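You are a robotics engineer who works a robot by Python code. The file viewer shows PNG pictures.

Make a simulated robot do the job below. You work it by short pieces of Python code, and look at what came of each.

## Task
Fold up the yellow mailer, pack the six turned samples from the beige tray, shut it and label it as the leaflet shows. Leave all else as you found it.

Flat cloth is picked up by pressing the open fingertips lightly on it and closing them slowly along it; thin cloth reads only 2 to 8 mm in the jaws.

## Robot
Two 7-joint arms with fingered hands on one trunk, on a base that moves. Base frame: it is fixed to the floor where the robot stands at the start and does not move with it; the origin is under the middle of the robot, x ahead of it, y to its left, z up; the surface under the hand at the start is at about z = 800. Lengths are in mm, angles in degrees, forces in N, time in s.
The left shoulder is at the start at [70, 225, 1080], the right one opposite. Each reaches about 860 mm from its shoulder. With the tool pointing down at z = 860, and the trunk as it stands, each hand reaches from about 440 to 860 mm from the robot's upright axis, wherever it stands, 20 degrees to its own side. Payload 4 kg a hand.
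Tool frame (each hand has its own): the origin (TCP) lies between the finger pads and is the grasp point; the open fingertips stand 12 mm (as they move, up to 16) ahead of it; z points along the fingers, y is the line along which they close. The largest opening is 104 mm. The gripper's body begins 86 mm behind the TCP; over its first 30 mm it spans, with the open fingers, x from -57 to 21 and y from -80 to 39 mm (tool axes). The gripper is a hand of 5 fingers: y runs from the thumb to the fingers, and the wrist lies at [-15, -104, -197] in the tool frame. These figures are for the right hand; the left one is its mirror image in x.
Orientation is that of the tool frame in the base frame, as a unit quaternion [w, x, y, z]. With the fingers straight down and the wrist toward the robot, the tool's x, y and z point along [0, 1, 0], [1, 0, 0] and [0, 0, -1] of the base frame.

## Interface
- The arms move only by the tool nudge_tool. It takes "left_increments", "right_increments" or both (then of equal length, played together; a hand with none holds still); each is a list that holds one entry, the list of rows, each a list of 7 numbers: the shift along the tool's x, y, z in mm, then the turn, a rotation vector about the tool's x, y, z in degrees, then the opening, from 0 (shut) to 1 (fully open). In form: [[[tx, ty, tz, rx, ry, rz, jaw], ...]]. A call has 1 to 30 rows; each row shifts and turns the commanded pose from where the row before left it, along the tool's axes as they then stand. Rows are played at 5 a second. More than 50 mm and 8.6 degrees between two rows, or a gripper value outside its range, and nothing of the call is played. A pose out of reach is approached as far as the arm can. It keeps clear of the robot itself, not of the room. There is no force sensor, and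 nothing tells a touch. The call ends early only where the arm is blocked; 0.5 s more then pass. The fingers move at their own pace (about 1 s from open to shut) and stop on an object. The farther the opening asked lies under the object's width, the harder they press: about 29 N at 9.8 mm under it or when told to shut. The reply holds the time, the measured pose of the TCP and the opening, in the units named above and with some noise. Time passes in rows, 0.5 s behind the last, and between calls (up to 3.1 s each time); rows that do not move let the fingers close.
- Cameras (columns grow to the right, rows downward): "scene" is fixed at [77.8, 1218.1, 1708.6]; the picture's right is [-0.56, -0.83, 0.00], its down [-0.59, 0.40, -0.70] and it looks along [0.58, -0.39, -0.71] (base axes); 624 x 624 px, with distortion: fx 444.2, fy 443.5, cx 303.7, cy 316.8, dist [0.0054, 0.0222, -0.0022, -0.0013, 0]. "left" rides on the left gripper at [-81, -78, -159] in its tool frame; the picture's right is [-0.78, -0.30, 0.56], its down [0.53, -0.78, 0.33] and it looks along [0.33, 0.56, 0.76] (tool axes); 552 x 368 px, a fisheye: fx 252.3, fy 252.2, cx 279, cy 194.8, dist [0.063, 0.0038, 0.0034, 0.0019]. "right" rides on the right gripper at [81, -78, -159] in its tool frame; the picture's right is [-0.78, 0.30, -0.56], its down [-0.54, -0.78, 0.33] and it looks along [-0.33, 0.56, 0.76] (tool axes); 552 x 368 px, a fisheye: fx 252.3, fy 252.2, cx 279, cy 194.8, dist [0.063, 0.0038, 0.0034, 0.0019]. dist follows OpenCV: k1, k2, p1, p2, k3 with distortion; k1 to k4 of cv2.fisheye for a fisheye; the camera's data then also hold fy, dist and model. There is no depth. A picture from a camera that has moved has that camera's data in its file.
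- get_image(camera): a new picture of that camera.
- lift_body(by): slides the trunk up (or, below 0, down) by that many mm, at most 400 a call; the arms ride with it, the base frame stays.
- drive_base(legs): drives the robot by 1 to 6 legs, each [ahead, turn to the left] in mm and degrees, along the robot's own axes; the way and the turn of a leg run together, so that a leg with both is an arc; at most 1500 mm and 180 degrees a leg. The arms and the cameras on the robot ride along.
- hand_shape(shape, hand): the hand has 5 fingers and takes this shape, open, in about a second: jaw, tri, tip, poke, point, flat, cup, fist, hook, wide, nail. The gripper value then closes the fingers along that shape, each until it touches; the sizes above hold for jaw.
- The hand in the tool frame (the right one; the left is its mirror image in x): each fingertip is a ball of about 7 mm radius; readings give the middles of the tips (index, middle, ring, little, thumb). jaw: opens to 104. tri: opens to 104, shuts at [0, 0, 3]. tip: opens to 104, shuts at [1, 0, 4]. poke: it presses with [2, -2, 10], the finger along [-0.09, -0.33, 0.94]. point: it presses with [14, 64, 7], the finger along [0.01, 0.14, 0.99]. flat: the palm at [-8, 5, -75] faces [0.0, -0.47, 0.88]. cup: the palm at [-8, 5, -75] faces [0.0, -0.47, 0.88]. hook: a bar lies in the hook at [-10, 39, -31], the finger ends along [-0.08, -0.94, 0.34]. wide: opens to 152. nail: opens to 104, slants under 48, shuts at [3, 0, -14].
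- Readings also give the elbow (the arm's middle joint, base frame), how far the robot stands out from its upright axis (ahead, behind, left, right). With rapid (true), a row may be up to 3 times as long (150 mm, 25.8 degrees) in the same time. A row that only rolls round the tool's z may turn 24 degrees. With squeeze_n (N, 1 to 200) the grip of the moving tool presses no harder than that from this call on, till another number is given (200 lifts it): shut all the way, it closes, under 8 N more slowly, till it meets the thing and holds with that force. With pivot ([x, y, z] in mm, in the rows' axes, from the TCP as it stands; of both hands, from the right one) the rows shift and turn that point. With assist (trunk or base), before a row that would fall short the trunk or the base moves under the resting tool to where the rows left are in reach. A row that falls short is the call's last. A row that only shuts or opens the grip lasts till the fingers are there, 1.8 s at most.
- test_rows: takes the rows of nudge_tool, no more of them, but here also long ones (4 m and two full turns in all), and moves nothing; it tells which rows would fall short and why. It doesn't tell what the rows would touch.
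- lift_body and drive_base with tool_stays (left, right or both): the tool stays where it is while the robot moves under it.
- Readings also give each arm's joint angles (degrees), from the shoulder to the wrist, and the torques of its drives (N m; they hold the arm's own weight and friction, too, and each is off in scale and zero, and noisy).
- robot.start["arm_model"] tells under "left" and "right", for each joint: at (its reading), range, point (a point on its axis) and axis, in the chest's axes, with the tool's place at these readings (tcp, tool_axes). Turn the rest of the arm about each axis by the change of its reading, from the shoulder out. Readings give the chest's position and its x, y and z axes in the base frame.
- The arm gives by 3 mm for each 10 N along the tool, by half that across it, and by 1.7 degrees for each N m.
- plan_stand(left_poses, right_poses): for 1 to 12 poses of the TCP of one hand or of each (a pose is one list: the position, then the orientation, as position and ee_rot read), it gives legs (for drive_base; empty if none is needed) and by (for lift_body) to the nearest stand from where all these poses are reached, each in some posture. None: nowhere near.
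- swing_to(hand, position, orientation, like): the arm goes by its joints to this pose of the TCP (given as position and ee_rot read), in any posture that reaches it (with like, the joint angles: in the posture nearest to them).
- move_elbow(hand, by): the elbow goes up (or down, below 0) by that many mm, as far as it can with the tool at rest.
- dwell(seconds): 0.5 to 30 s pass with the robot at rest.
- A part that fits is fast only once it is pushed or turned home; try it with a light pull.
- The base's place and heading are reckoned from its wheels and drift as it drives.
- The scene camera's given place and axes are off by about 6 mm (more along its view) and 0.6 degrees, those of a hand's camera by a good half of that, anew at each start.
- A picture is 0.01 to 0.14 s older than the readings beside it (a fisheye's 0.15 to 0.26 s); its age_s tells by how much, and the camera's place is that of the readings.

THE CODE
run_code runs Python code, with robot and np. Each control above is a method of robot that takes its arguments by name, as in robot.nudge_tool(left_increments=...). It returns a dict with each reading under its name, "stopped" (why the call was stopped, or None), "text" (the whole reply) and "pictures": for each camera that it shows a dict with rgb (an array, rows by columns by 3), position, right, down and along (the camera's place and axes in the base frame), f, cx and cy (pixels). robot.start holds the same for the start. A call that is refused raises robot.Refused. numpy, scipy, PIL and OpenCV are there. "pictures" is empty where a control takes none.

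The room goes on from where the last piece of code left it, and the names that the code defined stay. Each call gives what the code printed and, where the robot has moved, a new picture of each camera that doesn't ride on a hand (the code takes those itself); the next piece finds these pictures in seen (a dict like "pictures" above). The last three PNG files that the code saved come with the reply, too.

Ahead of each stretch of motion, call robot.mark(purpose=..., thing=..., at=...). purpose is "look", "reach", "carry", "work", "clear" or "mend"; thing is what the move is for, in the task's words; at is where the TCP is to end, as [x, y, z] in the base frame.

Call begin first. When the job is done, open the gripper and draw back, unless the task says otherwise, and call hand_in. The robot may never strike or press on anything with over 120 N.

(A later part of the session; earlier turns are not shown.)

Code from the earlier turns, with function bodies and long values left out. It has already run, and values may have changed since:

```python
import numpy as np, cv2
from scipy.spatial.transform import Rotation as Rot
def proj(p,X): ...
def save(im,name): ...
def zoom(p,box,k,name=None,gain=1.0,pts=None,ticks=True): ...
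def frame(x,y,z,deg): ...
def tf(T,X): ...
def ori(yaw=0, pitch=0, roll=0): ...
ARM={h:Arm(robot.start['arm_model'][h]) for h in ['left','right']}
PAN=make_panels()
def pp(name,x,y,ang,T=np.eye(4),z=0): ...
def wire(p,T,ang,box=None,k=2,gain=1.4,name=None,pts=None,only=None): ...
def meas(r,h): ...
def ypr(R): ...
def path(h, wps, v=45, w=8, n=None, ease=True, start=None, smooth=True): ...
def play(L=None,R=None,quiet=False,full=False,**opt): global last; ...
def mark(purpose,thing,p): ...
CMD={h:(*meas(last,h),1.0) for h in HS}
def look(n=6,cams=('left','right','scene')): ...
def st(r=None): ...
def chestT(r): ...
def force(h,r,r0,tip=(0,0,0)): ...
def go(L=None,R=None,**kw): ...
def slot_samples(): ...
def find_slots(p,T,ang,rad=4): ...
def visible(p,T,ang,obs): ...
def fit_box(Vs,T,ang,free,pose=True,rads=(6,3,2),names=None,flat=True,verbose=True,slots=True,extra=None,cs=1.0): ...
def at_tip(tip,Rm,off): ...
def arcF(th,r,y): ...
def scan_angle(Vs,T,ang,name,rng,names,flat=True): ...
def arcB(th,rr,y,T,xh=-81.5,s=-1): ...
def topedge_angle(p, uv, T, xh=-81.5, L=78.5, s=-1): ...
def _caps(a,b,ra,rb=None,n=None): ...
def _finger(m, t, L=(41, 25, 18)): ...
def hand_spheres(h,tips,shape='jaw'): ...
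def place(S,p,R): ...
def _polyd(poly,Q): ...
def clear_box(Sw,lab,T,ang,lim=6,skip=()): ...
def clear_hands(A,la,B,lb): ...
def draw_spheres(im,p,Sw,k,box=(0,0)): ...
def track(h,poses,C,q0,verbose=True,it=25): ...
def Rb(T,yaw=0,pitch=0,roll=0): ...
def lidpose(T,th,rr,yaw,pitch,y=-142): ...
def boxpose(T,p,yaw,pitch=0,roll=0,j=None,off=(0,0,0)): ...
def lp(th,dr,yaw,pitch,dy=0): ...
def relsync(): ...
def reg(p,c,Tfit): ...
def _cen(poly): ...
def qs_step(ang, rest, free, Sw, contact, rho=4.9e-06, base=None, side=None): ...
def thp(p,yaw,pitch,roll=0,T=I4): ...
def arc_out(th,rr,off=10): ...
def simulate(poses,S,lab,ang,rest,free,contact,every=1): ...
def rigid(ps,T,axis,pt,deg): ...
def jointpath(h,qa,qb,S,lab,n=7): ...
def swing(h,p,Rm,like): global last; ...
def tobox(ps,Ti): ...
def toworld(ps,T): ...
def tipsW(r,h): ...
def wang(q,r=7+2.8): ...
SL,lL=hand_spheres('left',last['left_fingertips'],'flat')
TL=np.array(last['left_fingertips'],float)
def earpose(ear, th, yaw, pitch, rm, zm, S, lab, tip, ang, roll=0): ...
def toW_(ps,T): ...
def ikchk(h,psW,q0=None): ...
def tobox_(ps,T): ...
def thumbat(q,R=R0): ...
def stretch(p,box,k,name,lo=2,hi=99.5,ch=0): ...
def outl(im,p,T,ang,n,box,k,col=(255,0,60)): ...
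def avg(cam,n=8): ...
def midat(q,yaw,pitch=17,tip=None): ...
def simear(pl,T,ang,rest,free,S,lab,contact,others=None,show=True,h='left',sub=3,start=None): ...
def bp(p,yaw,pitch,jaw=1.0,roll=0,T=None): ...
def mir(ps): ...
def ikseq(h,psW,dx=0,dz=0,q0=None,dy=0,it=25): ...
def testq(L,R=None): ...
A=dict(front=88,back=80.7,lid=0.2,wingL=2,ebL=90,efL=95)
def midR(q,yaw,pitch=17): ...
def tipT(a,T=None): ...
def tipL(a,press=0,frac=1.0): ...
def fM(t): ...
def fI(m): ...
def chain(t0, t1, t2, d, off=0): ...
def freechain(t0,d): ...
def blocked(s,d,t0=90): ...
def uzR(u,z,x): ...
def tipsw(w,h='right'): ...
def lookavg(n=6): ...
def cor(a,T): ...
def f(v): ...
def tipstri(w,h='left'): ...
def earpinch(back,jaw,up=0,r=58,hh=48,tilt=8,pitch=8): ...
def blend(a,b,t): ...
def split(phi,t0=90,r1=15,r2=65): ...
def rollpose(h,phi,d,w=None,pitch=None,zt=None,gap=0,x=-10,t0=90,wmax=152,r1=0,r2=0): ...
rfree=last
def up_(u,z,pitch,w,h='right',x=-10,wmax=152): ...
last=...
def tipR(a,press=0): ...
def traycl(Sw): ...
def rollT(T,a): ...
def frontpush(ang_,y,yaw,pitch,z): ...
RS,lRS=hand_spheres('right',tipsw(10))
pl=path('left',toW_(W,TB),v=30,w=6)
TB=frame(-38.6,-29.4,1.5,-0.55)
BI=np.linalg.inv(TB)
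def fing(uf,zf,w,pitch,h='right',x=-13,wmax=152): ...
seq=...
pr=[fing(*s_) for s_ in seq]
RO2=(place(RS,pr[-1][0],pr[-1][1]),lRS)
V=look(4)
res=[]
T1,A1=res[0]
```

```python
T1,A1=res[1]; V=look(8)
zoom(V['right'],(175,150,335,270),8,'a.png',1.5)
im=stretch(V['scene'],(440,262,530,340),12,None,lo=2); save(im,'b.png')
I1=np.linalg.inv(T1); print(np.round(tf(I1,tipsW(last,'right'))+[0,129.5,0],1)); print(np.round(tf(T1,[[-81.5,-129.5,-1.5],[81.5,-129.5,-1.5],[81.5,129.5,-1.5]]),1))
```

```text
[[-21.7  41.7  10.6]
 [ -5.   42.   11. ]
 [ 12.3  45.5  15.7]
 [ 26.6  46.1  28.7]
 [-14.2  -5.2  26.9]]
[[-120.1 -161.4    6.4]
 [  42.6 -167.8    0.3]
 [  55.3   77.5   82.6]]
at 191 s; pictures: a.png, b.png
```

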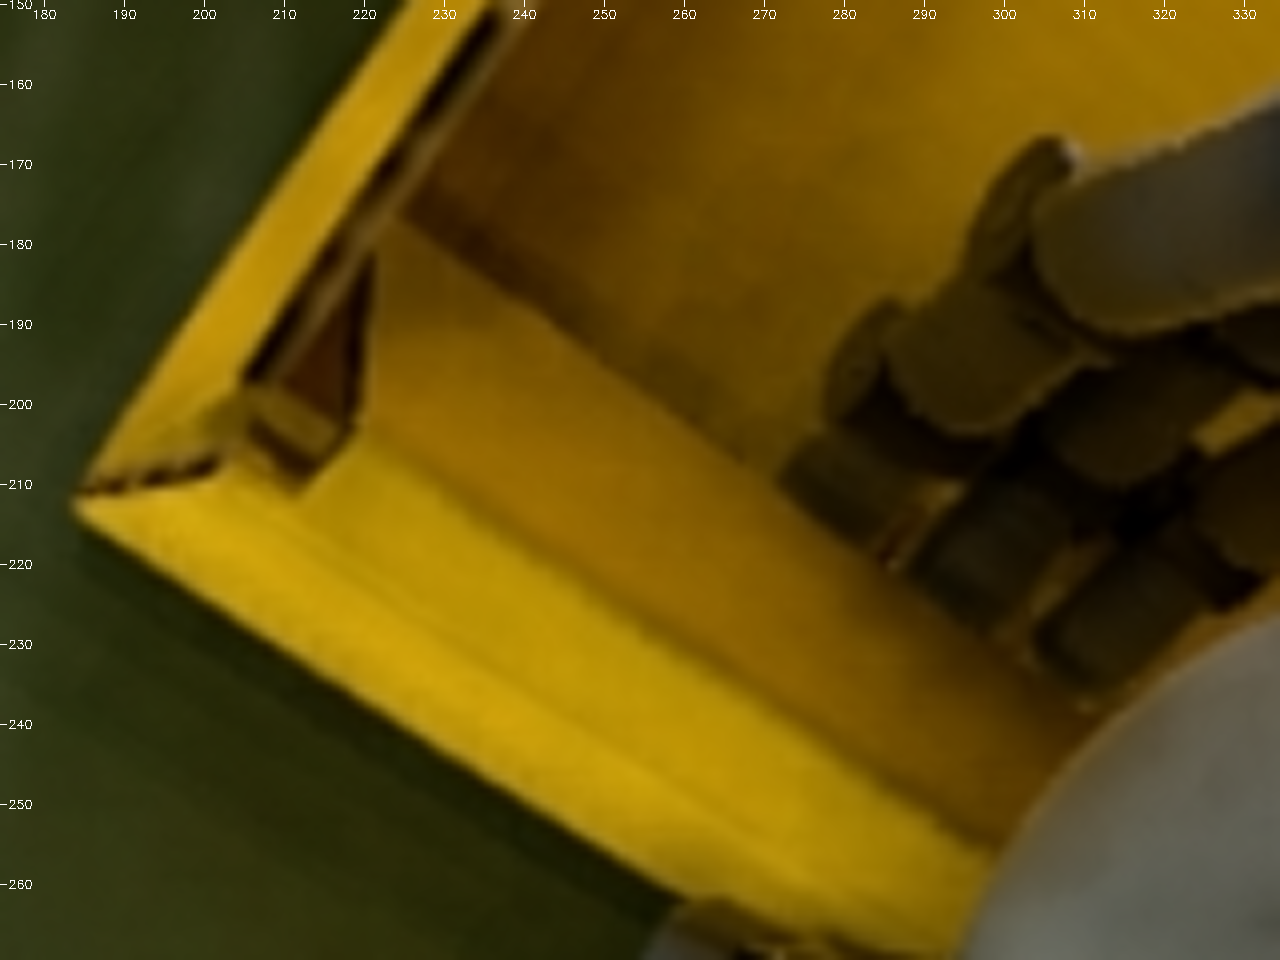

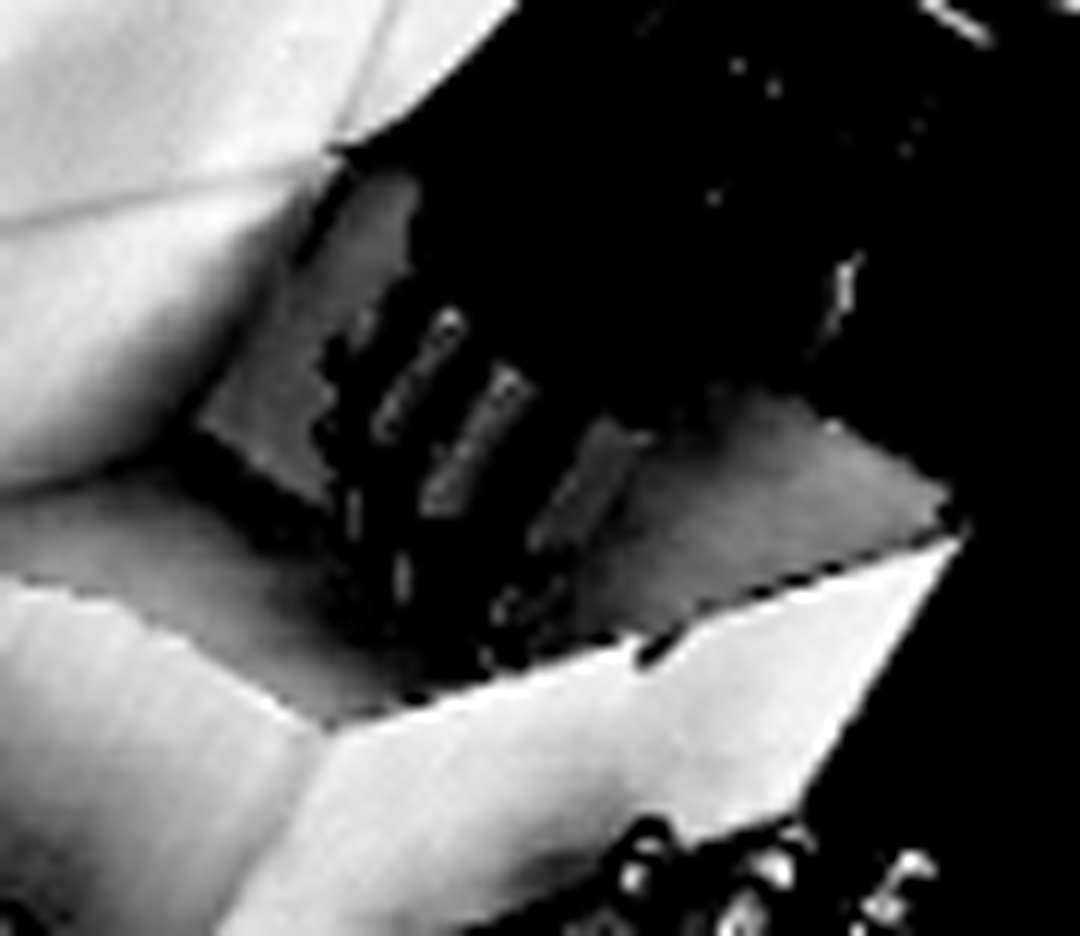

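```python
c=tobox_(CMD['right'],TB); print(np.round(c[0]+[0,129.5,0],1))
pr=[bp((-13,-129.5+u,z),90,pt,w/152) for u,z,pt,w in [(6,30.5,3,44),(11,32,2,54),(17,35,1,63),(22,39,1,68),(25,44,2,68),(26,48,3,63)]]
if testq(None,pr):
    r=play(None,pr,full=True,squeeze_n=200); print(force('right',r,rfree,np.array([0,0.,3])))
V=look(4)
NR=[n for n in PAN if n not in('sideR','stripR','inR')]
A1=dict(A,front=86,back=86,sideL=24,stripL=0,inL=0)
T1,A1=fit_box6([V['scene'],V['left'],V['right']],frame(-33,-33,1.5,-2),A1,['back','lid','front','sideL'],rads=(14,10,6,4,2),names=NR)
print(np.round(tf(np.linalg.inv(T1),tipsW(last,'right'))+[0,129.5,0],1))
wire(V['scene'],T1,A1,(330,180,600,430),3,name='a.png')
wire(V['right'],T1,A1,name='b.png'); zoom(V['scene'],(420,250,540,370),8,name='c.png',gain=1.7);
```

```text
[-13.    3.6  30.2]
OK
t=192.3 stopped=None
 l p=[-194.3  -28.7   -4.6] dev=[1.  0.2 1.9] ypr=[-76.5  21.9  -0.2] dang=0.2 w=0.1 el=[-122.  378.  313.] q=[  92.   32. -139.  136.  151.   34.  -77.]
    tips [[-10.7, 91.9, -18.6], [10.1, 107.2, -19.6], [32.2, 96.2, -23.9], [55.2, 76.5, -38.2], [-40.6, 57.5, -47.4]] tq [12.86, 0.28, 4.68, 3.78, -0.52, 0.29, 0.11]
 r p=[ -52.4 -134.1   49.9] dev=[ 0.2 -1.3  0.4] ypr=[89.6  3.2  0. ] dang=0.3 w=64.6 el=[-255. -456.  151.] q=[ 42.  45. -43. 112.  89. -78. -40.]
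    tips [[5.7, 39.3, 4.4], [-10.7, 38.2, 4.5], [-29.0, 38.6, -0.3], [-43.2, 41.1, -12.2], [-0.1, -40.4, 2.9]] tq [7.51, 6.23, 6.62, 1.74, 0.4, 0.47, 0.03]
[-1.9 -1.8  1.5]
([-31.9, -35.4, 2.1], [-2.92, -0.17, 0.08]) {'front': 84.7, 'back': 87.5, 'lid': 0.1, 'wingL': 2.0, 'ebL': 92.0, 'efL': 95.0, 'wingR': 4.0, 'ebR': 92.0, 'efR': 93.0, 'sideR': 87.0, 'stripR': 55.0, 'inR': 85.0, 'sideL': 20.7, 'stripL': 0.0, 'inL': 0.0} [100, 20, 88] 0.14 [[-0.0, -0.0, 0.0], [-0.2, -0.2, -0.2], [-1.4, 0.3, -0.2]]
[[-22.8  69.2  45.8]
 [ -6.4  68.8  45.6]
 [ 11.9  69.8  50.3]
 [ 26.   72.2  62.3]
 [-13.5 -10.2  42.9]]
at 192 s; pictures: scene, a.png, b.png, c.png
```

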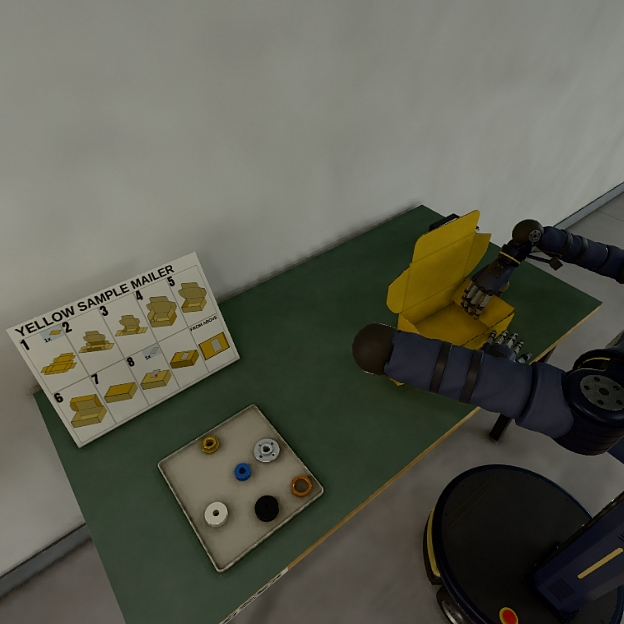

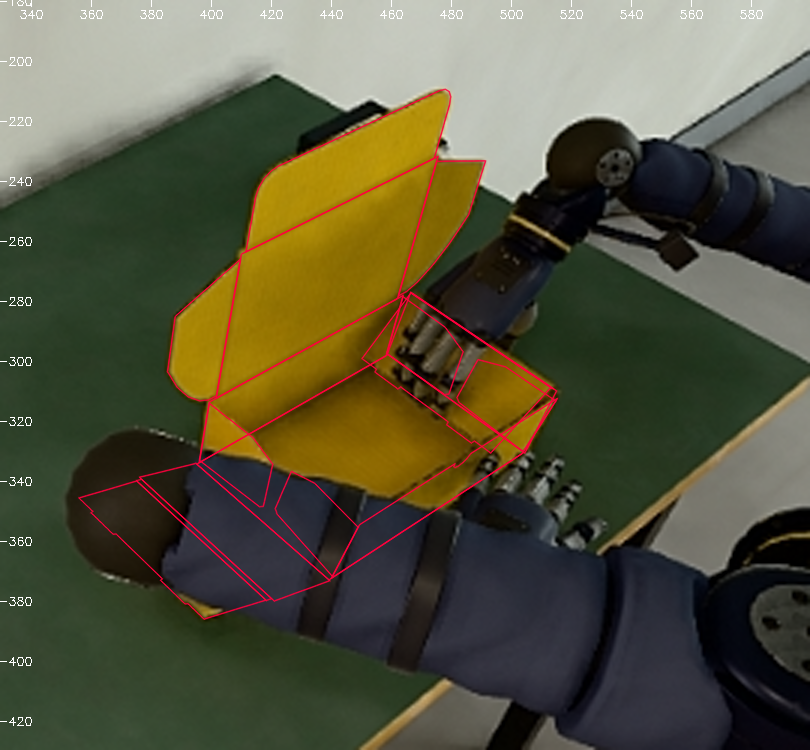

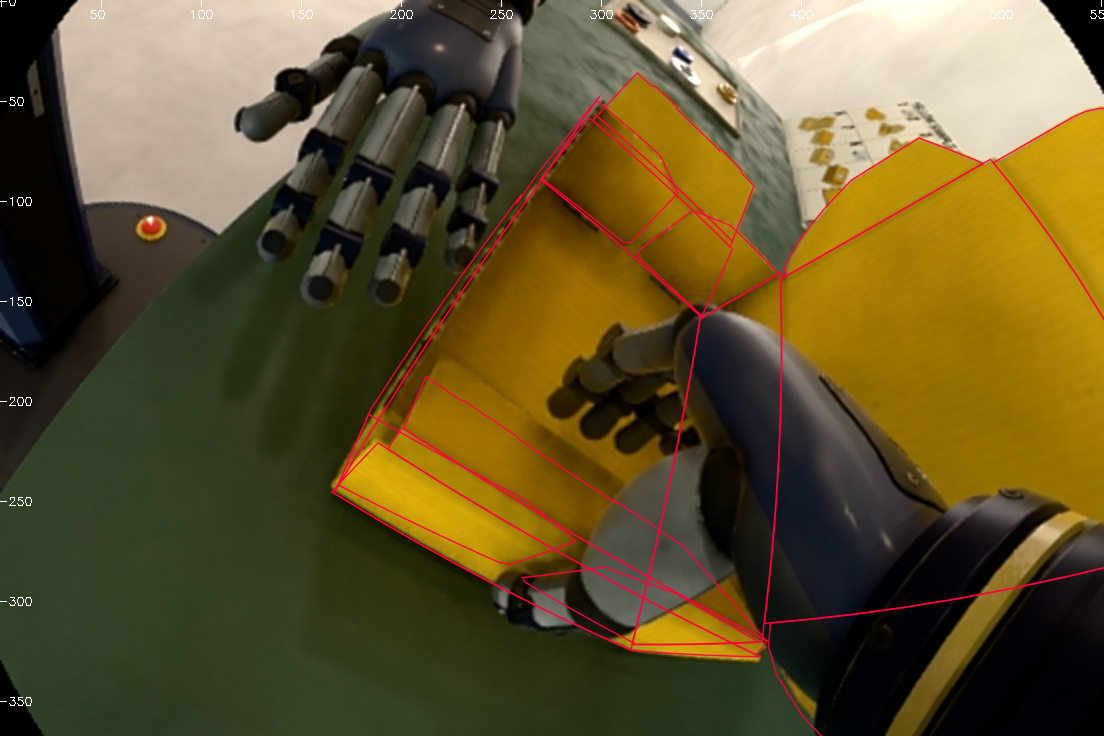

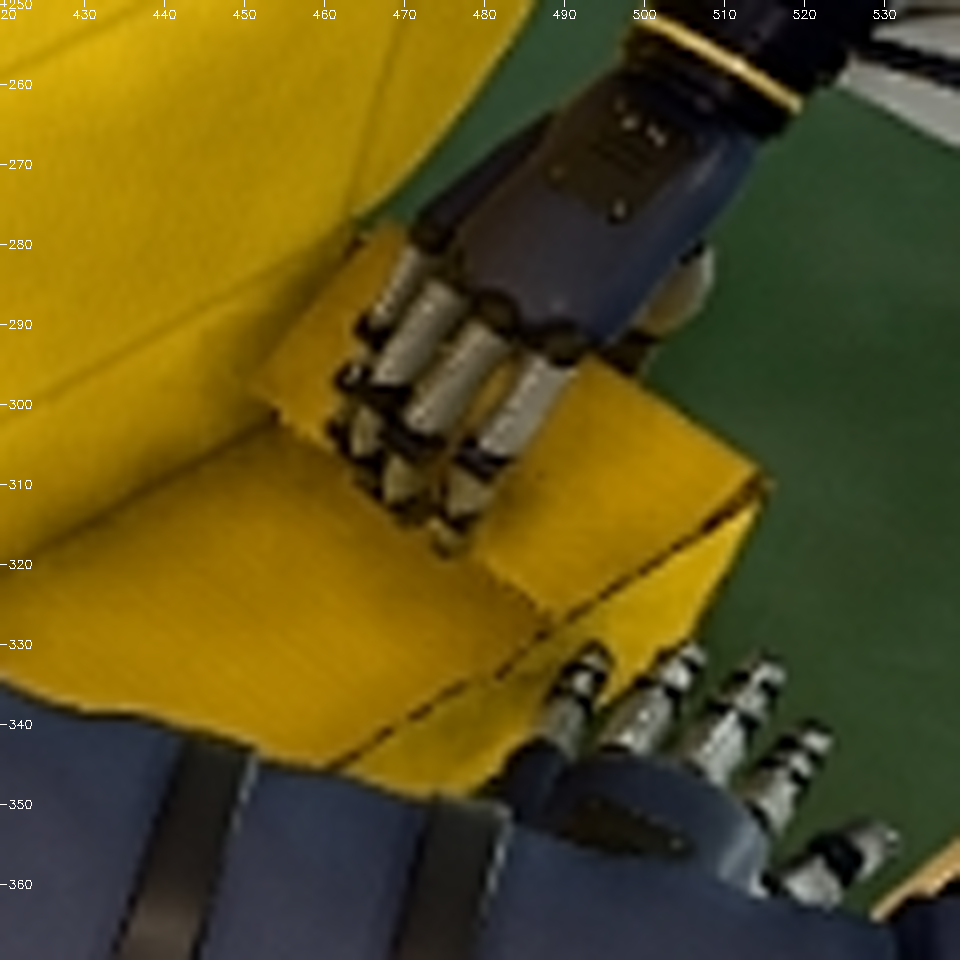

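```python
TB=frame(-32,-35.4,1.5,-2.9); BI=np.linalg.inv(TB); print(np.round(tobox_(CMD['right'],TB)[0]+[0,129.5,0],1))
seq=[(65,49,59,4),(59,50,53,5),(53,47,47,4),(46,41,39,3),(39,35,32,2),(32,31,25,1),(26,29,19,1),(20,28,13,1),(16,27.5,8,1),(15.5,27.5,4,1),(15.5,27.5,4,1)]
pr=[fing(*s_,x=-14.5) for s_ in seq]; pr[0]=blend(CMD['right'],pr[0],0.8)
if testq(None,pr):
    mark('work','yellow mailer: right inner wall',pr[-1][0])
    r=play(None,pr,full=True); print(force('right',r,rfree,np.array([0,0.,3])))
V=look(4)
A1=dict(A,front=85.5,back=87,sideL=22,stripL=0,inL=0,sideR=90,stripR=80,inR=100)
T1,A1=fit_box6([V['scene'],V['left'],V['right']],TB,A1,['back','lid','front','sideL'],rads=(10,6,4,2),names=NR)
print(np.round(tf(np.linalg.inv(T1),tipsW(last,'right'))+[0,129.5,0],1))
wire(V['right'],T1,A1,name='b.png'); zoom(V['scene'],(420,250,540,370),8,name='a.png',gain=1.7); zoom(V['right'],(165,130,265,225),10,'c.png',1.1);
```

```text
[-15.6  31.2  48. ]
OK
t=194.6 stopped=None
 l p=[-195.3  -27.7   -6.3] dev=[-0.   1.1  0.2] ypr=[-76.5  21.9  -0.2] dang=0.2 w=0.1 el=[-122.  378.  313.] q=[  92.   32. -139.  136.  151.   34.  -77.]
    tips [[-10.9, 93.0, -20.8], [10.1, 107.2, -19.6], [32.2, 96.2, -23.9], [55.2, 76.5, -38.2], [-40.6, 57.5, -47.4]] tq [13.23, 0.22, 4.75, 3.85, -0.54, 0.25, 0.1]
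 r p=[ -52.6 -158.3   38.2] dev=[0.3 2.  5.6] ypr=[87.   1.8 -0.1] dang=0.8 w=16.9 el=[-267. -470.  154.] q=[ 40.  49. -42. 112.  89. -77. -42.]
    tips [[3.3, 13.9, 3.3], [-12.3, 14.0, 1.4], [-27.0, 13.0, -0.1], [-42.4, 14.1, -12.8], [0.9, -3.2, -0.7]] tq [4.1, 10.01, 3.3, 0.06, -0.63, -0.8, -0.08]
[-0.9  2.  11. ]
([-25.3, -29.3, 1.3], [-5.52, -0.75, 0.34]) {'front': 87.7, 'back': 87.2, 'lid': -0.6, 'wingL': 2.0, 'ebL': 92.0, 'efL': 95.0, 'wingR': 4.0, 'ebR': 92.0, 'efR': 93.0, 'sideR': 90.0, 'stripR': 80.0, 'inR': 100.0, 'sideL': 21.1, 'stripL': 0.0, 'inL': 0.0} [104, 22, 84] 0.14 [[-0.1, 0.0, 0.0], [0.7, -1.1, 0.1], [-0.3, -0.6, -0.8]]
[[-18.2  12.5  35. ]
 [ -2.6  13.2  36.7]
 [ 12.2  12.8  38. ]
 [ 27.7  14.3  50.6]
 [-15.   -4.6  38.5]]
at 195 s; pictures: scene, b.png, a.png, c.png
```

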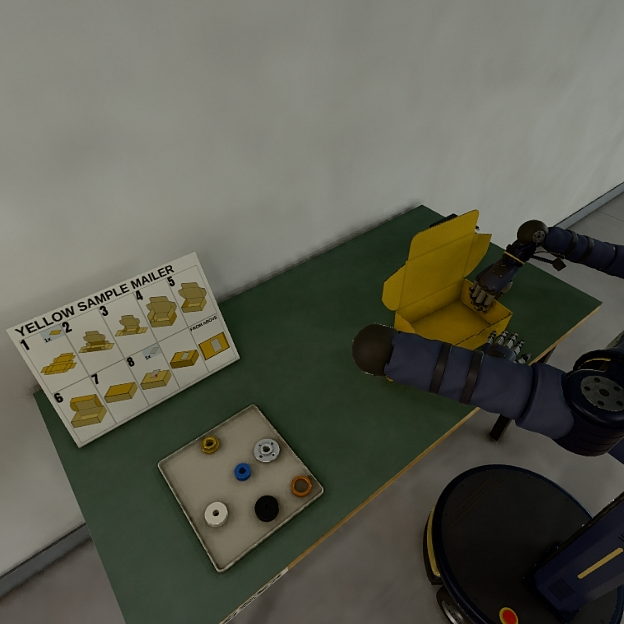

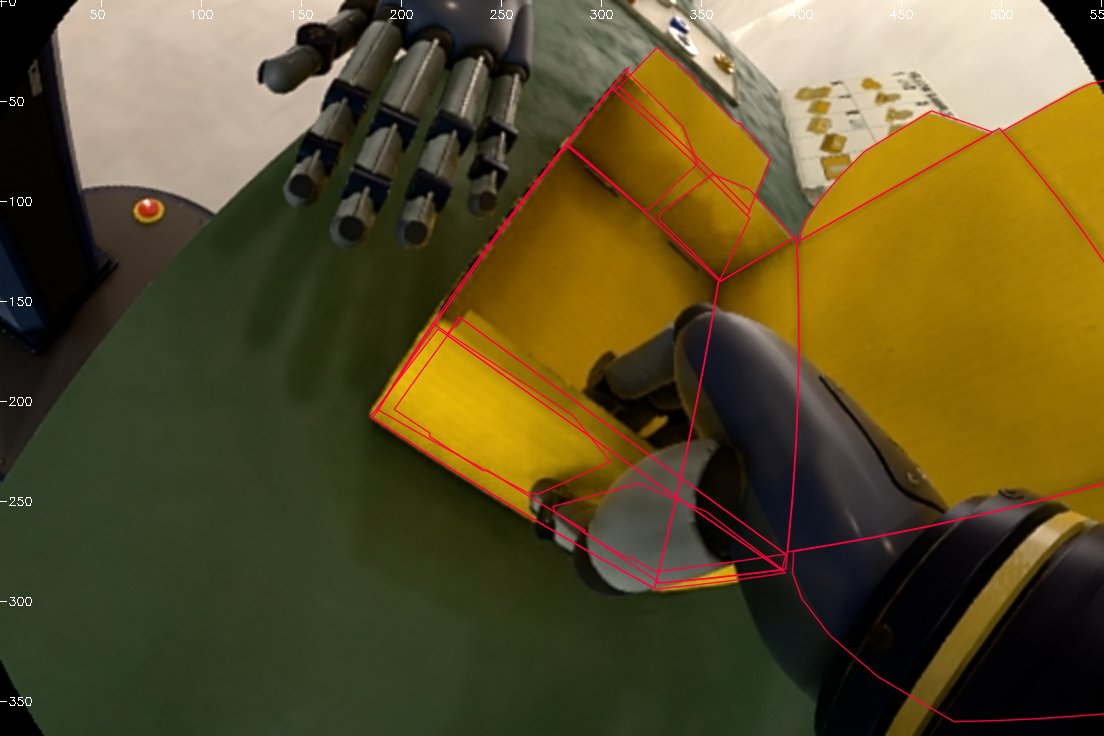

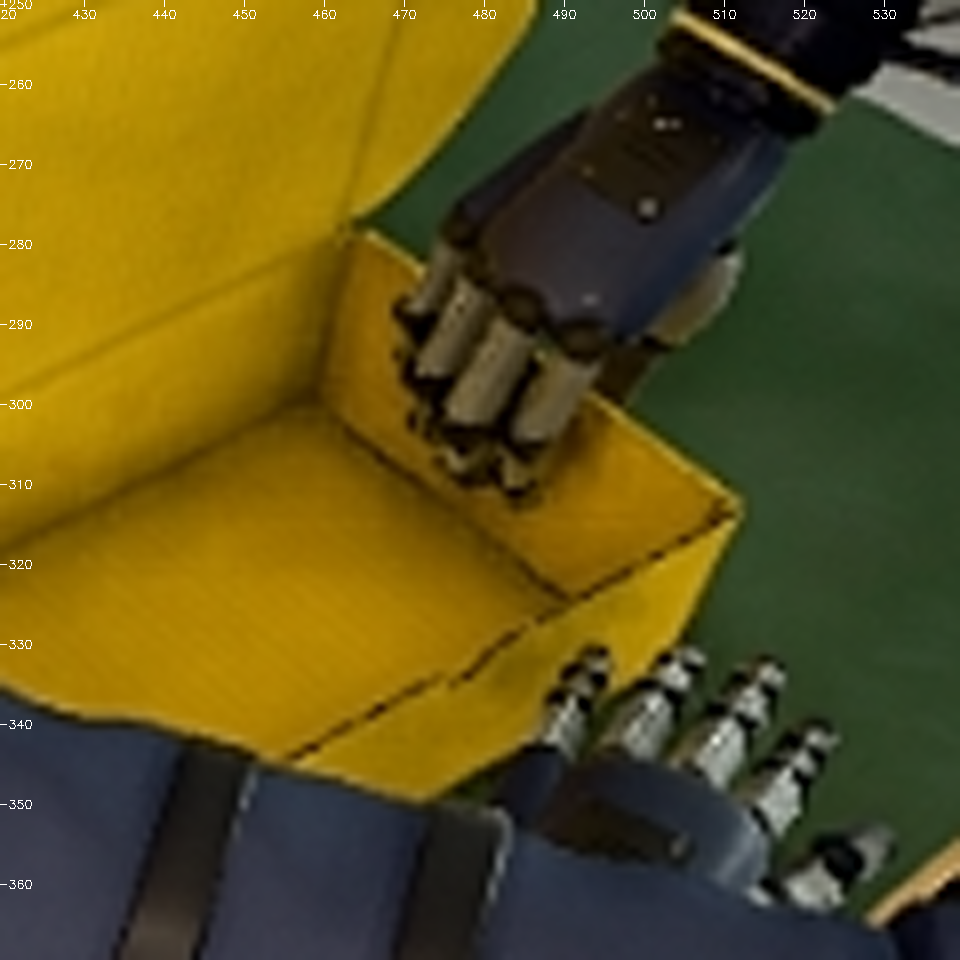

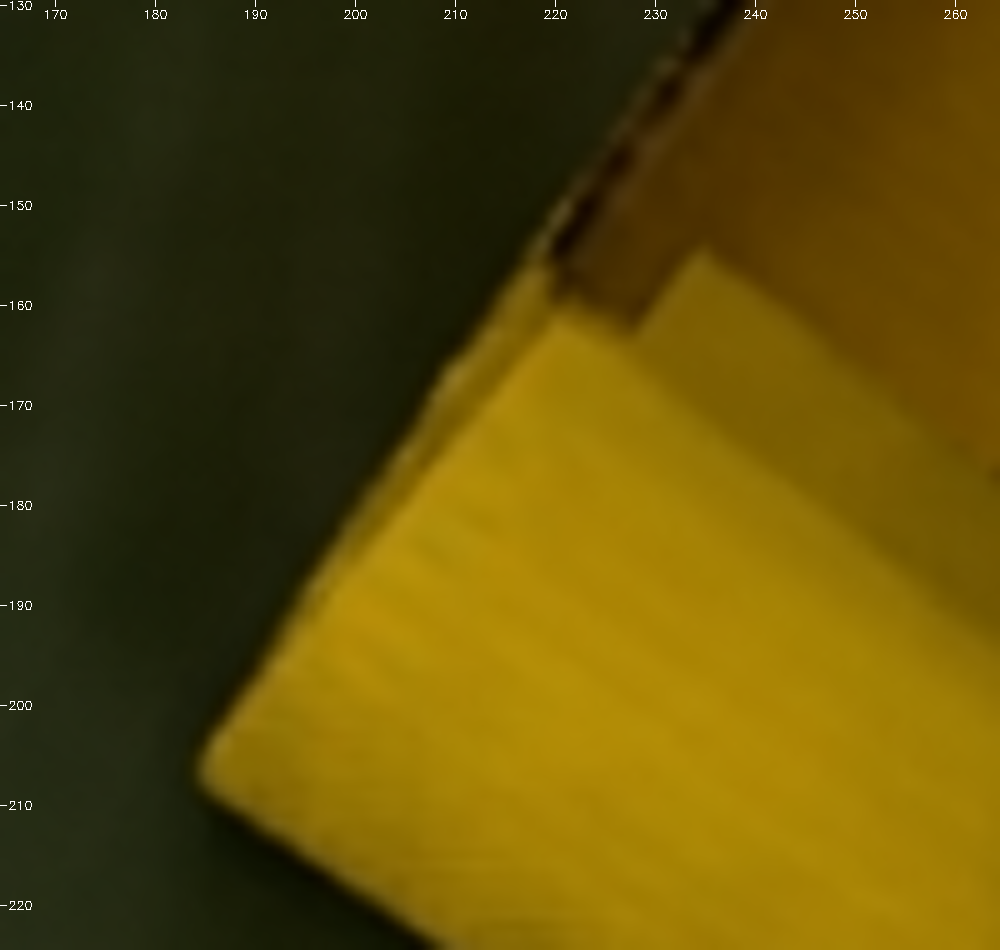

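```python
TB=frame(-25.6,-29.5,1.5,-5.5); BI=np.linalg.inv(TB); A.update(front=87.7,back=87.2,lid=-0.5,sideL=22,stripL=0,inL=0,sideR=90.5,stripR=82,inR=98)
Sr_,lr_=hand_spheres('right',last['right_fingertips']); RO=(place(Sr_,*meas(last,'right')),lr_)
print(np.round(tf(BI,tipsW(last,'left')),1),ypr(tobox_(CMD['left'],TB)[1]))
def PSz(z): return midat((-59,-128,z),-56,12)
p2=path('left',toW_([midat((-134,-97,78),-71,21),midat((-118,-108,102),-68,18),midat((-80,-124,107),-60,14),PSz(100),PSz(92)],TB),v=22)
p3=toW_([PSz(z) for z in (86,80,74,69,66)],TB)
for p in p2+p3[:1]: print(np.round(tf(BI,p[0]+p[1]@TL[1])),clear_box(place(SL,p[0],p[1]),lL,TB,A,lim=7),clear_hands(place(SL,p[0],p[1]),lL,*RO))
print(*ikseq('left',p2+p3)); testq(p2+p3)
```

```text
[[-153.7  -92.2   46.2]
 [-129.3  -98.2   50.4]
 [-112.3  -79.8   50.2]
 [ -98.2  -50.    56. ]
 [-195.7  -61.3   57.7]] [-71.  22.   0.]
[-131.  -97.   57.] {} (80, 'ring', 'index')
[-134.  -97.   70.] {} (81, 'ring', 'index')
[-130.  -99.   87.] {} (76, 'ring', 'index')
[-119. -107.  101.] {} (62, 'little', 'index')
[-100. -116.  107.] {} (42, 'ring', 'palm')
[ -76. -125.  106.] {} (19, 'ring', 'palm')
[ -59. -128.   99.] {} (6, 'ring', 'index')
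[ -59. -128.   92.] {'index-front': 7, 'middle-sideR': 7, 'index-sideR': 6, 'middle-stripR': 4, 'index-stripR': 5, 'middle-inR': 7} (6, 'ring', 'index')
[ -59. -128.   86.] {'index-front': 1, 'middle-efR': 4, 'index-efR': 4, 'middle-sideR': 1, 'index-sideR': 0, 'middle-stripR': -2, 'index-stripR': 0, 'middle-inR': 2, 'index-inR': 5} (7, 'ring', 'index')
[35 10  1  2  1 66 97] 63.1 [ 125  -11 -146  134  163   49  -27] [-143.  141.  491.]
left hand would fall short: row 7 (row 7: joint 3, 5 at its end (1 is at the shoulder); short by 10.0 mm and 3.0 degrees; another posture of the arm reaches the last pose; with assist the robot looks for a place from which the rows are in reach)
at 195 s; pictures: scene
```

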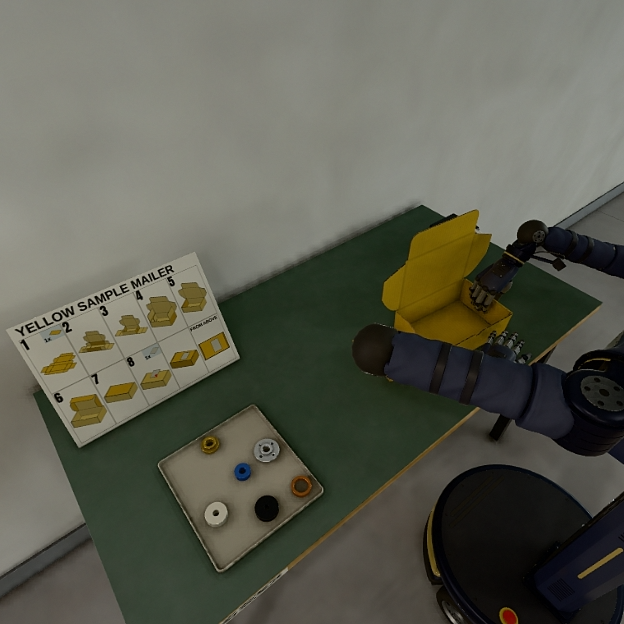

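```python
def selfmotion(h,q0,pose,sgn,n=120):
    C=np.linalg.inv(chestT(last)); p,R=tf(C,pose[0]),C[:3,:3]@pose[1]; q=np.array(q0,float); a=ARM[h]; out=[]; prev=None
    for i in range(n):
        J=a.jac(q); v=np.linalg.svd(J)[2][-1]
        if prev is None: v=v*sgn
        elif v@prev<0: v=-v
        prev=v; q=q+4*v
        for k in range(3):
            pp_,RR=a.fk(q); e=np.r_[p-pp_,Rot.from_matrix(R@RR.T).as_rotvec()]; q=q+np.degrees(np.linalg.pinv(a.jac(q))@e)
        if (q<a.rng[:,0]).any() or (q>a.rng[:,1]).any(): break
        out.append((np.round(q).astype(int),np.round(tf(chestT(last),a.fk(q,True)[2][3]))))
    return out
for sg in (1,-1):
    o=selfmotion('left',last['left_joint angles'],CMD['left'],sg); print(len(o))
    for x in o[::8]+o[-1:]: print('  ',*x)
for yaw,pt,x in [(-62,12,-64),(-66,12,-66),(-66,18,-66),(-70,18,-68),(-62,20,-64)]:
    f=lambda z:midat((x,-128,z),yaw,pt)
    p2=path('left',toW_([midat((-134,-97,78),-71,21),midat((-118,-108,102),-70,20),midat((-84,-124,107),yaw-2,pt+1),f(100),f(92)],TB),v=22); p3=toW_([f(z) for z in (86,80,74,69,66)],TB)
    print(yaw,pt,x,clear_hands(place(SL,*p3[0][:2]),lL,*RO),*ikseq('left',p2+p3),end=' '); testq(p2+p3)
```

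```text
5
   [  93   30 -140  136  150   35  -75] [-119.  371.  319.]
   [  98   24 -146  136  144   39  -64] [-107.  343.  344.]
6
   [  90   32 -137  136  153   33  -80] [-125.  383.  306.]
   [  84   37 -130  136  162   30  -94] [-142.  406.  278.]
-62 12 -64 (10, 'ring', 'index') [41 20  1  3  1 75 97] 12.6 [ 120    0 -146  133  163   40  -40] [-120.  205.  470.] OK
-66 12 -66 (11, 'ring', 'index') [42 24  1  3  6 77 97] 13.5 [ 119    3 -146  131  158   35  -42] [-117.  224.  466.] OK
-66 18 -66 (11, 'ring', 'index') [52 32  2  3  8 77 97] 0.0 [ 109   12 -144  130  156   38  -53] [-100.  274.  410.] OK
-70 18 -68 (10, 'little', 'index') [53 35  2  3 10 77 97] 0.0 [ 109   14 -144  128  150   32  -51] [-102.  286.  410.] OK
-62 20 -64 (10, 'ring', 'index') [56 33  3  3  3 71 97] 0.0 [ 103   14 -141  132  161   44  -60] [-95. 285. 380.] OK
at 195 s; pictures: scene
```

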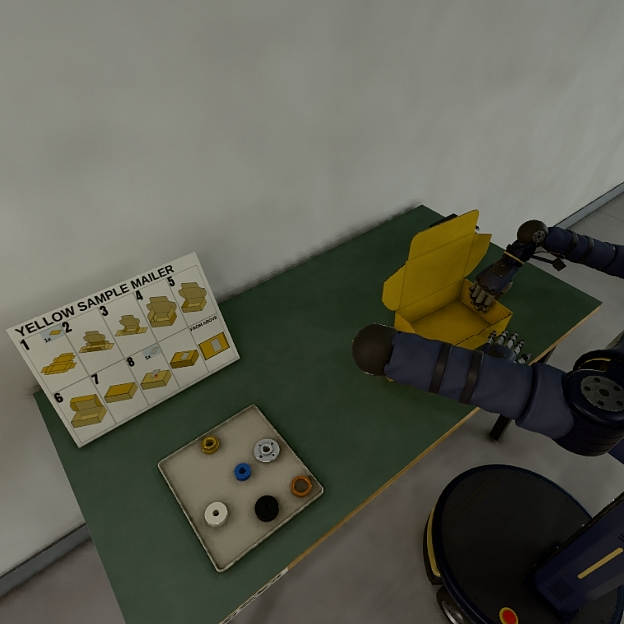

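```python
f=lambda z:midat((-65,-128,z),-66,16)
p2=path('left',toW_([midat((-134,-97,78),-71,21),midat((-118,-108,102),-70,20),midat((-84,-124,107),-68,17),f(101),f(93)],TB),v=22); p3=toW_([f(z) for z in (87,81,75,70,67)],TB)
rpre=last
if testq(p2+p3):
    mark('work','yellow mailer: right side wall (press the tabs home)',p3[-1][0])
    r=play(p2+p3,None,full=True); print(force('left',r,rpre,TL[1]),force('right',r,rfree,np.array([0,0.,3])))
V=look(6)
print(np.round(tf(BI,tipsW(last,'left')),1)); print(np.round(tf(BI,tipsW(last,'right')),1))
zoom(V['scene'],(420,250,540,370),8,name='a.png',gain=1.7); zoom(V['right'],(165,100,305,235),7,'c.png',1.2);
```

```text
OK
t=197.7 stopped=None
 l p=[-143.8  -63.7   25.5] dev=[ 0.3 -0.7  5.2] ypr=[-71.7  17.6   0.4] dang=1.6 w=0.1 el=[-99. 280. 415.] q=[ 108.   13. -142.  130.  159.   36.  -57.]
    tips [[-13.3, 95.5, -23.6], [11.1, 112.2, -29.2], [32.2, 96.2, -23.9], [55.2, 76.5, -38.2], [-40.6, 57.5, -47.4]] tq [12.87, 0.24, 1.74, 0.54, 0.64, 0.03, 0.17]
 r p=[ -50.  -158.5   38.7] dev=[2.8 1.8 6.1] ypr=[86.9  1.7 -0.2] dang=0.8 w=15.7 el=[-270. -467.  162.] q=[ 39.  48. -42. 112.  88. -76. -42.]
    tips [[7.4, 13.2, 2.6], [-9.4, 12.0, 2.6], [-26.9, 11.4, -0.9], [-42.5, 12.8, -11.3], [2.0, -4.6, -0.2]] tq [4.03, 9.3, 2.22, 0.4, -0.28, -1.29, 0.01]
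[-5.3  4.9  9.5] [ 1.6  1.8 11.7]
[[ -93.  -127.7   75.2]
 [ -64.9 -130.8   85.8]
 [ -51.1 -109.8   76. ]
 [ -39.4  -79.4   83.9]
 [-135.5  -99.    86.3]]
[[ -19.9 -117.8   35. ]
 [  -3.  -118.3   35. ]
 [  14.5 -118.3   38.6]
 [  30.  -116.5   49.1]
 [ -13.7 -135.4   37.3]]
at 198 s; pictures: scene, a.png, c.png
```

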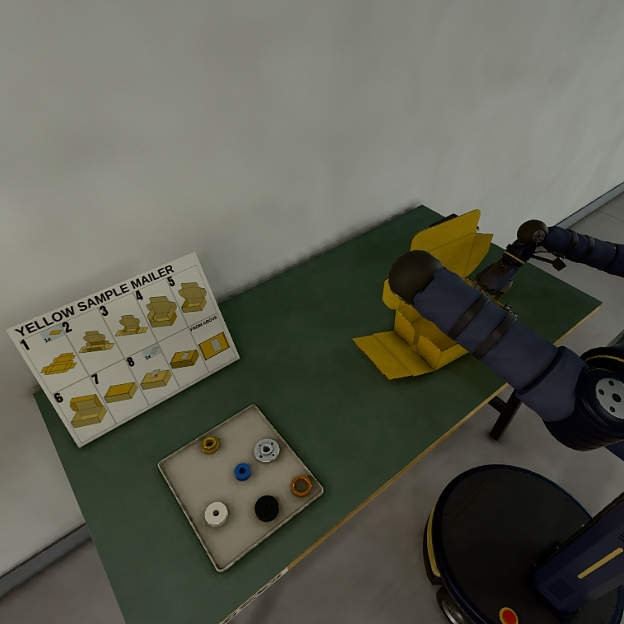

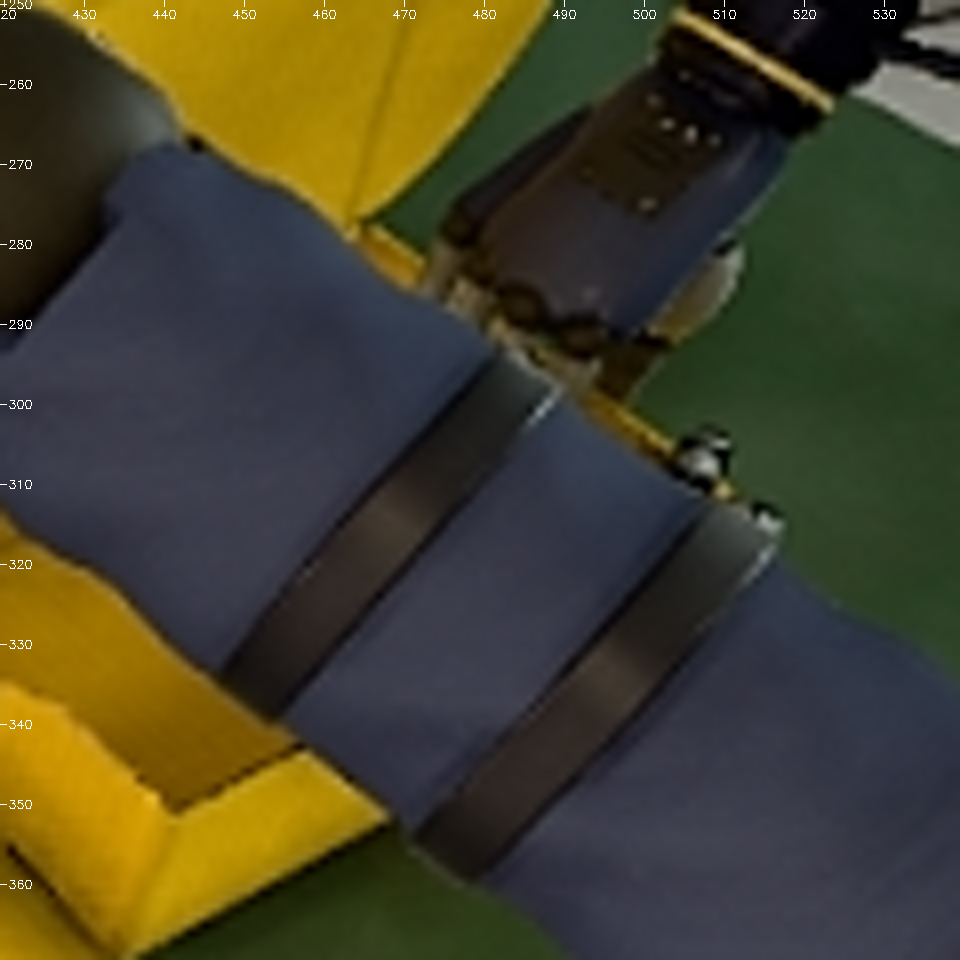

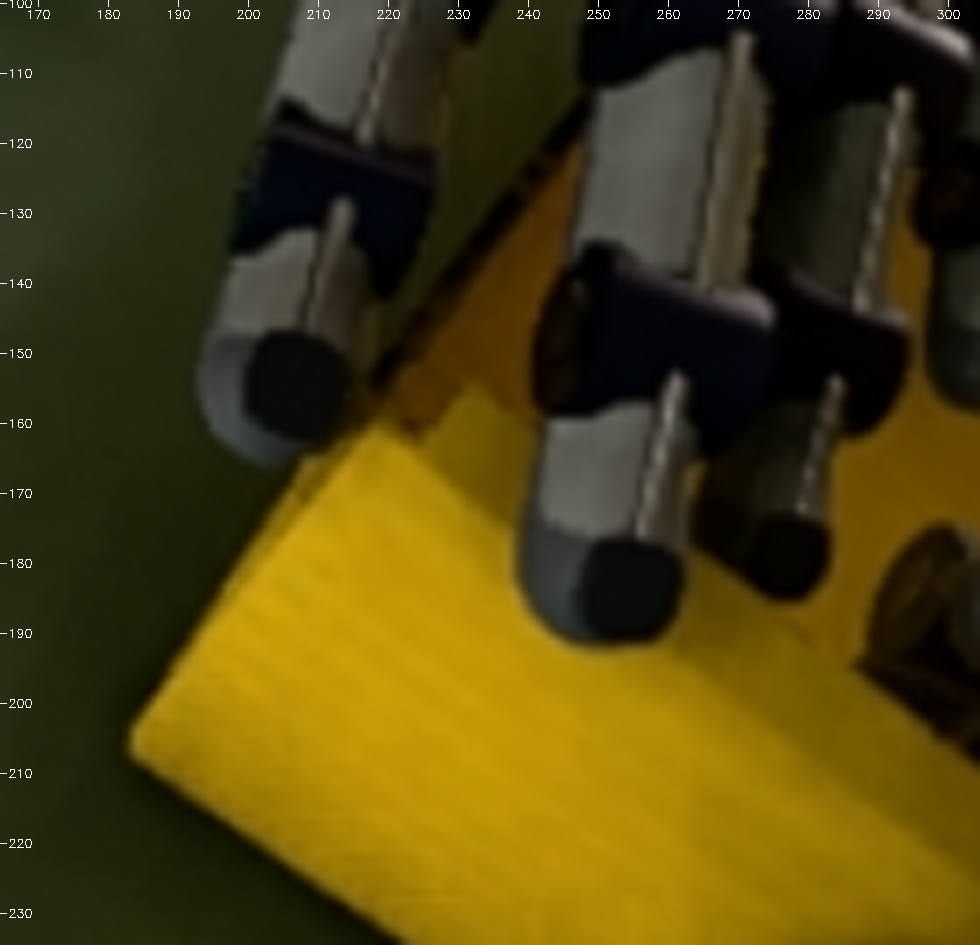

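```python
A1=dict(A,front=89)
T1,A1=fit_box([V['scene'],V['left'],V['right']],TB,A1,['back','lid','front','sideL'],rads=(6,4,2),names=NR)
for t1 in (50,60,70,80,90,100):
    a=dict(A1,sideR=90.5,stripR=t1,inR=179.5-t1)
    for zz in (0,-1.5,-2.8):
        u=proj(V['right'],[pp('sideR',-82.5,-208,a,T1,z=zz),pp('stripR',-79.5,-208,a,T1,z=zz),pp('stripR',-79.5,-215,a,T1,z=zz),pp('inR',-79,-215,a,T1,z=zz)])
        print(t1,zz,np.round(u-u[0],1).tolist(),end=' | ')
    print()
zoom(V['right'],(205,145,245,175),28,'c.png',1.3);
```

```text
([-23.9, -34.7, 1.5], [-6.42, 0.0, 0.0]) {'front': 84.5, 'back': 87.6, 'lid': 0.0, 'wingL': 2.0, 'ebL': 92.0, 'efL': 95.0, 'wingR': 4.0, 'ebR': 92.0, 'efR': 93.0, 'sideR': 90.5, 'stripR': 82.0, 'inR': 98.0, 'sideL': 21.4, 'stripL': 0.0, 'inL': 0.0} [126, 22, 68] 0.17 [[-0.1, -0.0, -0.0], [-0.3, -0.7, -0.8], [-1.0, 0.9, -0.6]]
50 0 [[0.0, 0.0], [4.3, 3.2], [12.0, -6.9], [12.7, -6.3]] | 50 -1.5 [[0.0, 0.0], [5.6, 1.7], [13.3, -8.5], [15.1, -9.9]] | 50 -2.8 [[0.0, 0.0], [6.8, 0.3], [14.5, -10.0], [17.3, -13.0]] | 
60 0 [[0.0, 0.0], [4.3, 3.2], [11.8, -6.8], [12.5, -6.3]] | 60 -1.5 [[0.0, 0.0], [5.9, 1.3], [13.4, -8.9], [14.9, -9.9]] | 60 -2.8 [[0.0, 0.0], [7.3, -0.4], [14.9, -10.7], [17.0, -13.0]] | 
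70 0 [[0.0, 0.0], [4.3, 3.2], [11.3, -6.5], [12.0, -6.0]] | 70 -1.5 [[0.0, 0.0], [6.2, 0.9], [13.3, -8.9], [14.5, -9.5]] | 70 -2.8 [[0.0, 0.0], [7.8, -1.1], [14.9, -11.0], [16.6, -12.6]] | 
80 0 [[0.0, 0.0], [4.3, 3.2], [10.7, -5.9], [11.4, -5.4]] | 80 -1.5 [[0.0, 0.0], [6.4, 0.5], [12.9, -8.6], [13.9, -8.9]] | 80 -2.8 [[0.0, 0.0], [8.3, -1.8], [14.8, -11.1], [16.0, -12.0]] | 
90 0 [[0.0, 0.0], [4.3, 3.2], [9.9, -5.0], [10.6, -4.5]] | 90 -1.5 [[0.0, 0.0], [6.7, 0.2], [12.3, -8.1], [13.1, -8.0]] | 90 -2.8 [[0.0, 0.0], [8.7, -2.5], [14.3, -10.8], [15.2, -11.1]] | 
100 0 [[0.0, 0.0], [4.3, 3.2], [9.0, -3.9], [9.7, -3.4]] | 100 -1.5 [[0.0, 0.0], [6.9, -0.1], [11.5, -7.2], [12.1, -6.9]] | 100 -2.8 [[0.0, 0.0], [9.1, -3.0], [13.7, -10.1], [14.2, -10.0]] |
at 198 s; pictures: c.png
```

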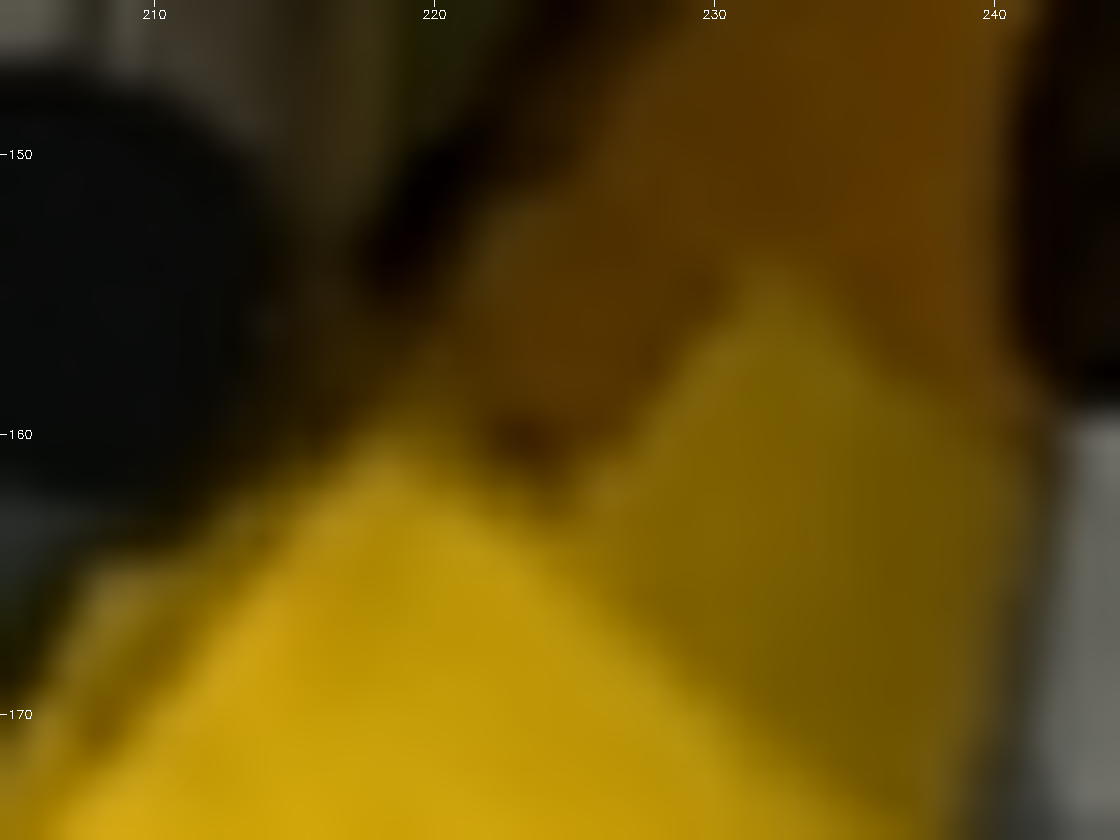

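```python
c=CMD['right']; y=TB[:3,1]
pr=[(c[0]+[0,0,4],c[1],4/152),(c[0]+[0,0,6]+y*2,c[1],16/152),(c[0]+[0,0,6]+y*4,c[1],28/152)]
if testq(None,pr):
    r=play(None,pr,full=True); print(force('left',r,rpre,TL[1]),force('right',r,rfree,np.array([0,0.,3])))
V=look(6)
print(np.round(tf(BI,tipsW(last,'left')),1)); print(np.round(tf(BI,tipsW(last,'right')),1))
zoom(V['left'],(100,40,400,300),3,name='a.png',gain=1.5); zoom(V['right'],(165,100,385,300),5,'c.png',1.2);
```

```text
OK
t=198.8 stopped=None
 l p=[-142.5  -65.5   26.7] dev=[ 1.7 -2.5  6.4] ypr=[-71.6  18.1   0.6] dang=2.2 w=0.1 el=[-102.  281.  413.] q=[ 108.   14. -142.  131.  159.   37.  -57.]
    tips [[-12.5, 98.4, -27.1], [8.7, 109.6, -22.8], [32.2, 96.2, -23.9], [55.2, 76.5, -38.2], [-40.6, 57.5, -47.4]] tq [10.03, 0.34, -0.51, 1.8, 1.05, -0.97, 0.06]
 r p=[ -52.7 -156.4   39.1] dev=[-0.3 -0.1  0.5] ypr=[87.   1.1 -0. ] dang=0.2 w=25.5 el=[-267. -470.  160.] q=[ 40.  48. -42. 112.  88. -77. -41.]
    tips [[7.1, 20.5, 3.9], [-10.1, 19.5, 3.2], [-27.0, 19.0, 0.3], [-41.8, 22.2, -11.6], [1.0, -14.4, 0.8]] tq [6.73, 7.13, 6.46, 1.97, 0.27, 0.31, 0.02]
[-3.   2.2 13.1] [-1.6 -0.9  2.1]
[[ -90.4 -130.2   81.3]
 [ -66.1 -132.6   81. ]
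 [ -49.9 -111.1   78.1]
 [ -38.3  -80.6   85.8]
 [-134.4 -100.3   87.7]]
[[ -22.9 -108.7   34.1]
 [  -5.6 -108.9   34.8]
 [  11.3 -108.8   37.7]
 [  25.9 -105.1   49.7]
 [ -15.2 -143.3   36.5]]
at 199 s; pictures: scene, a.png, c.png
```

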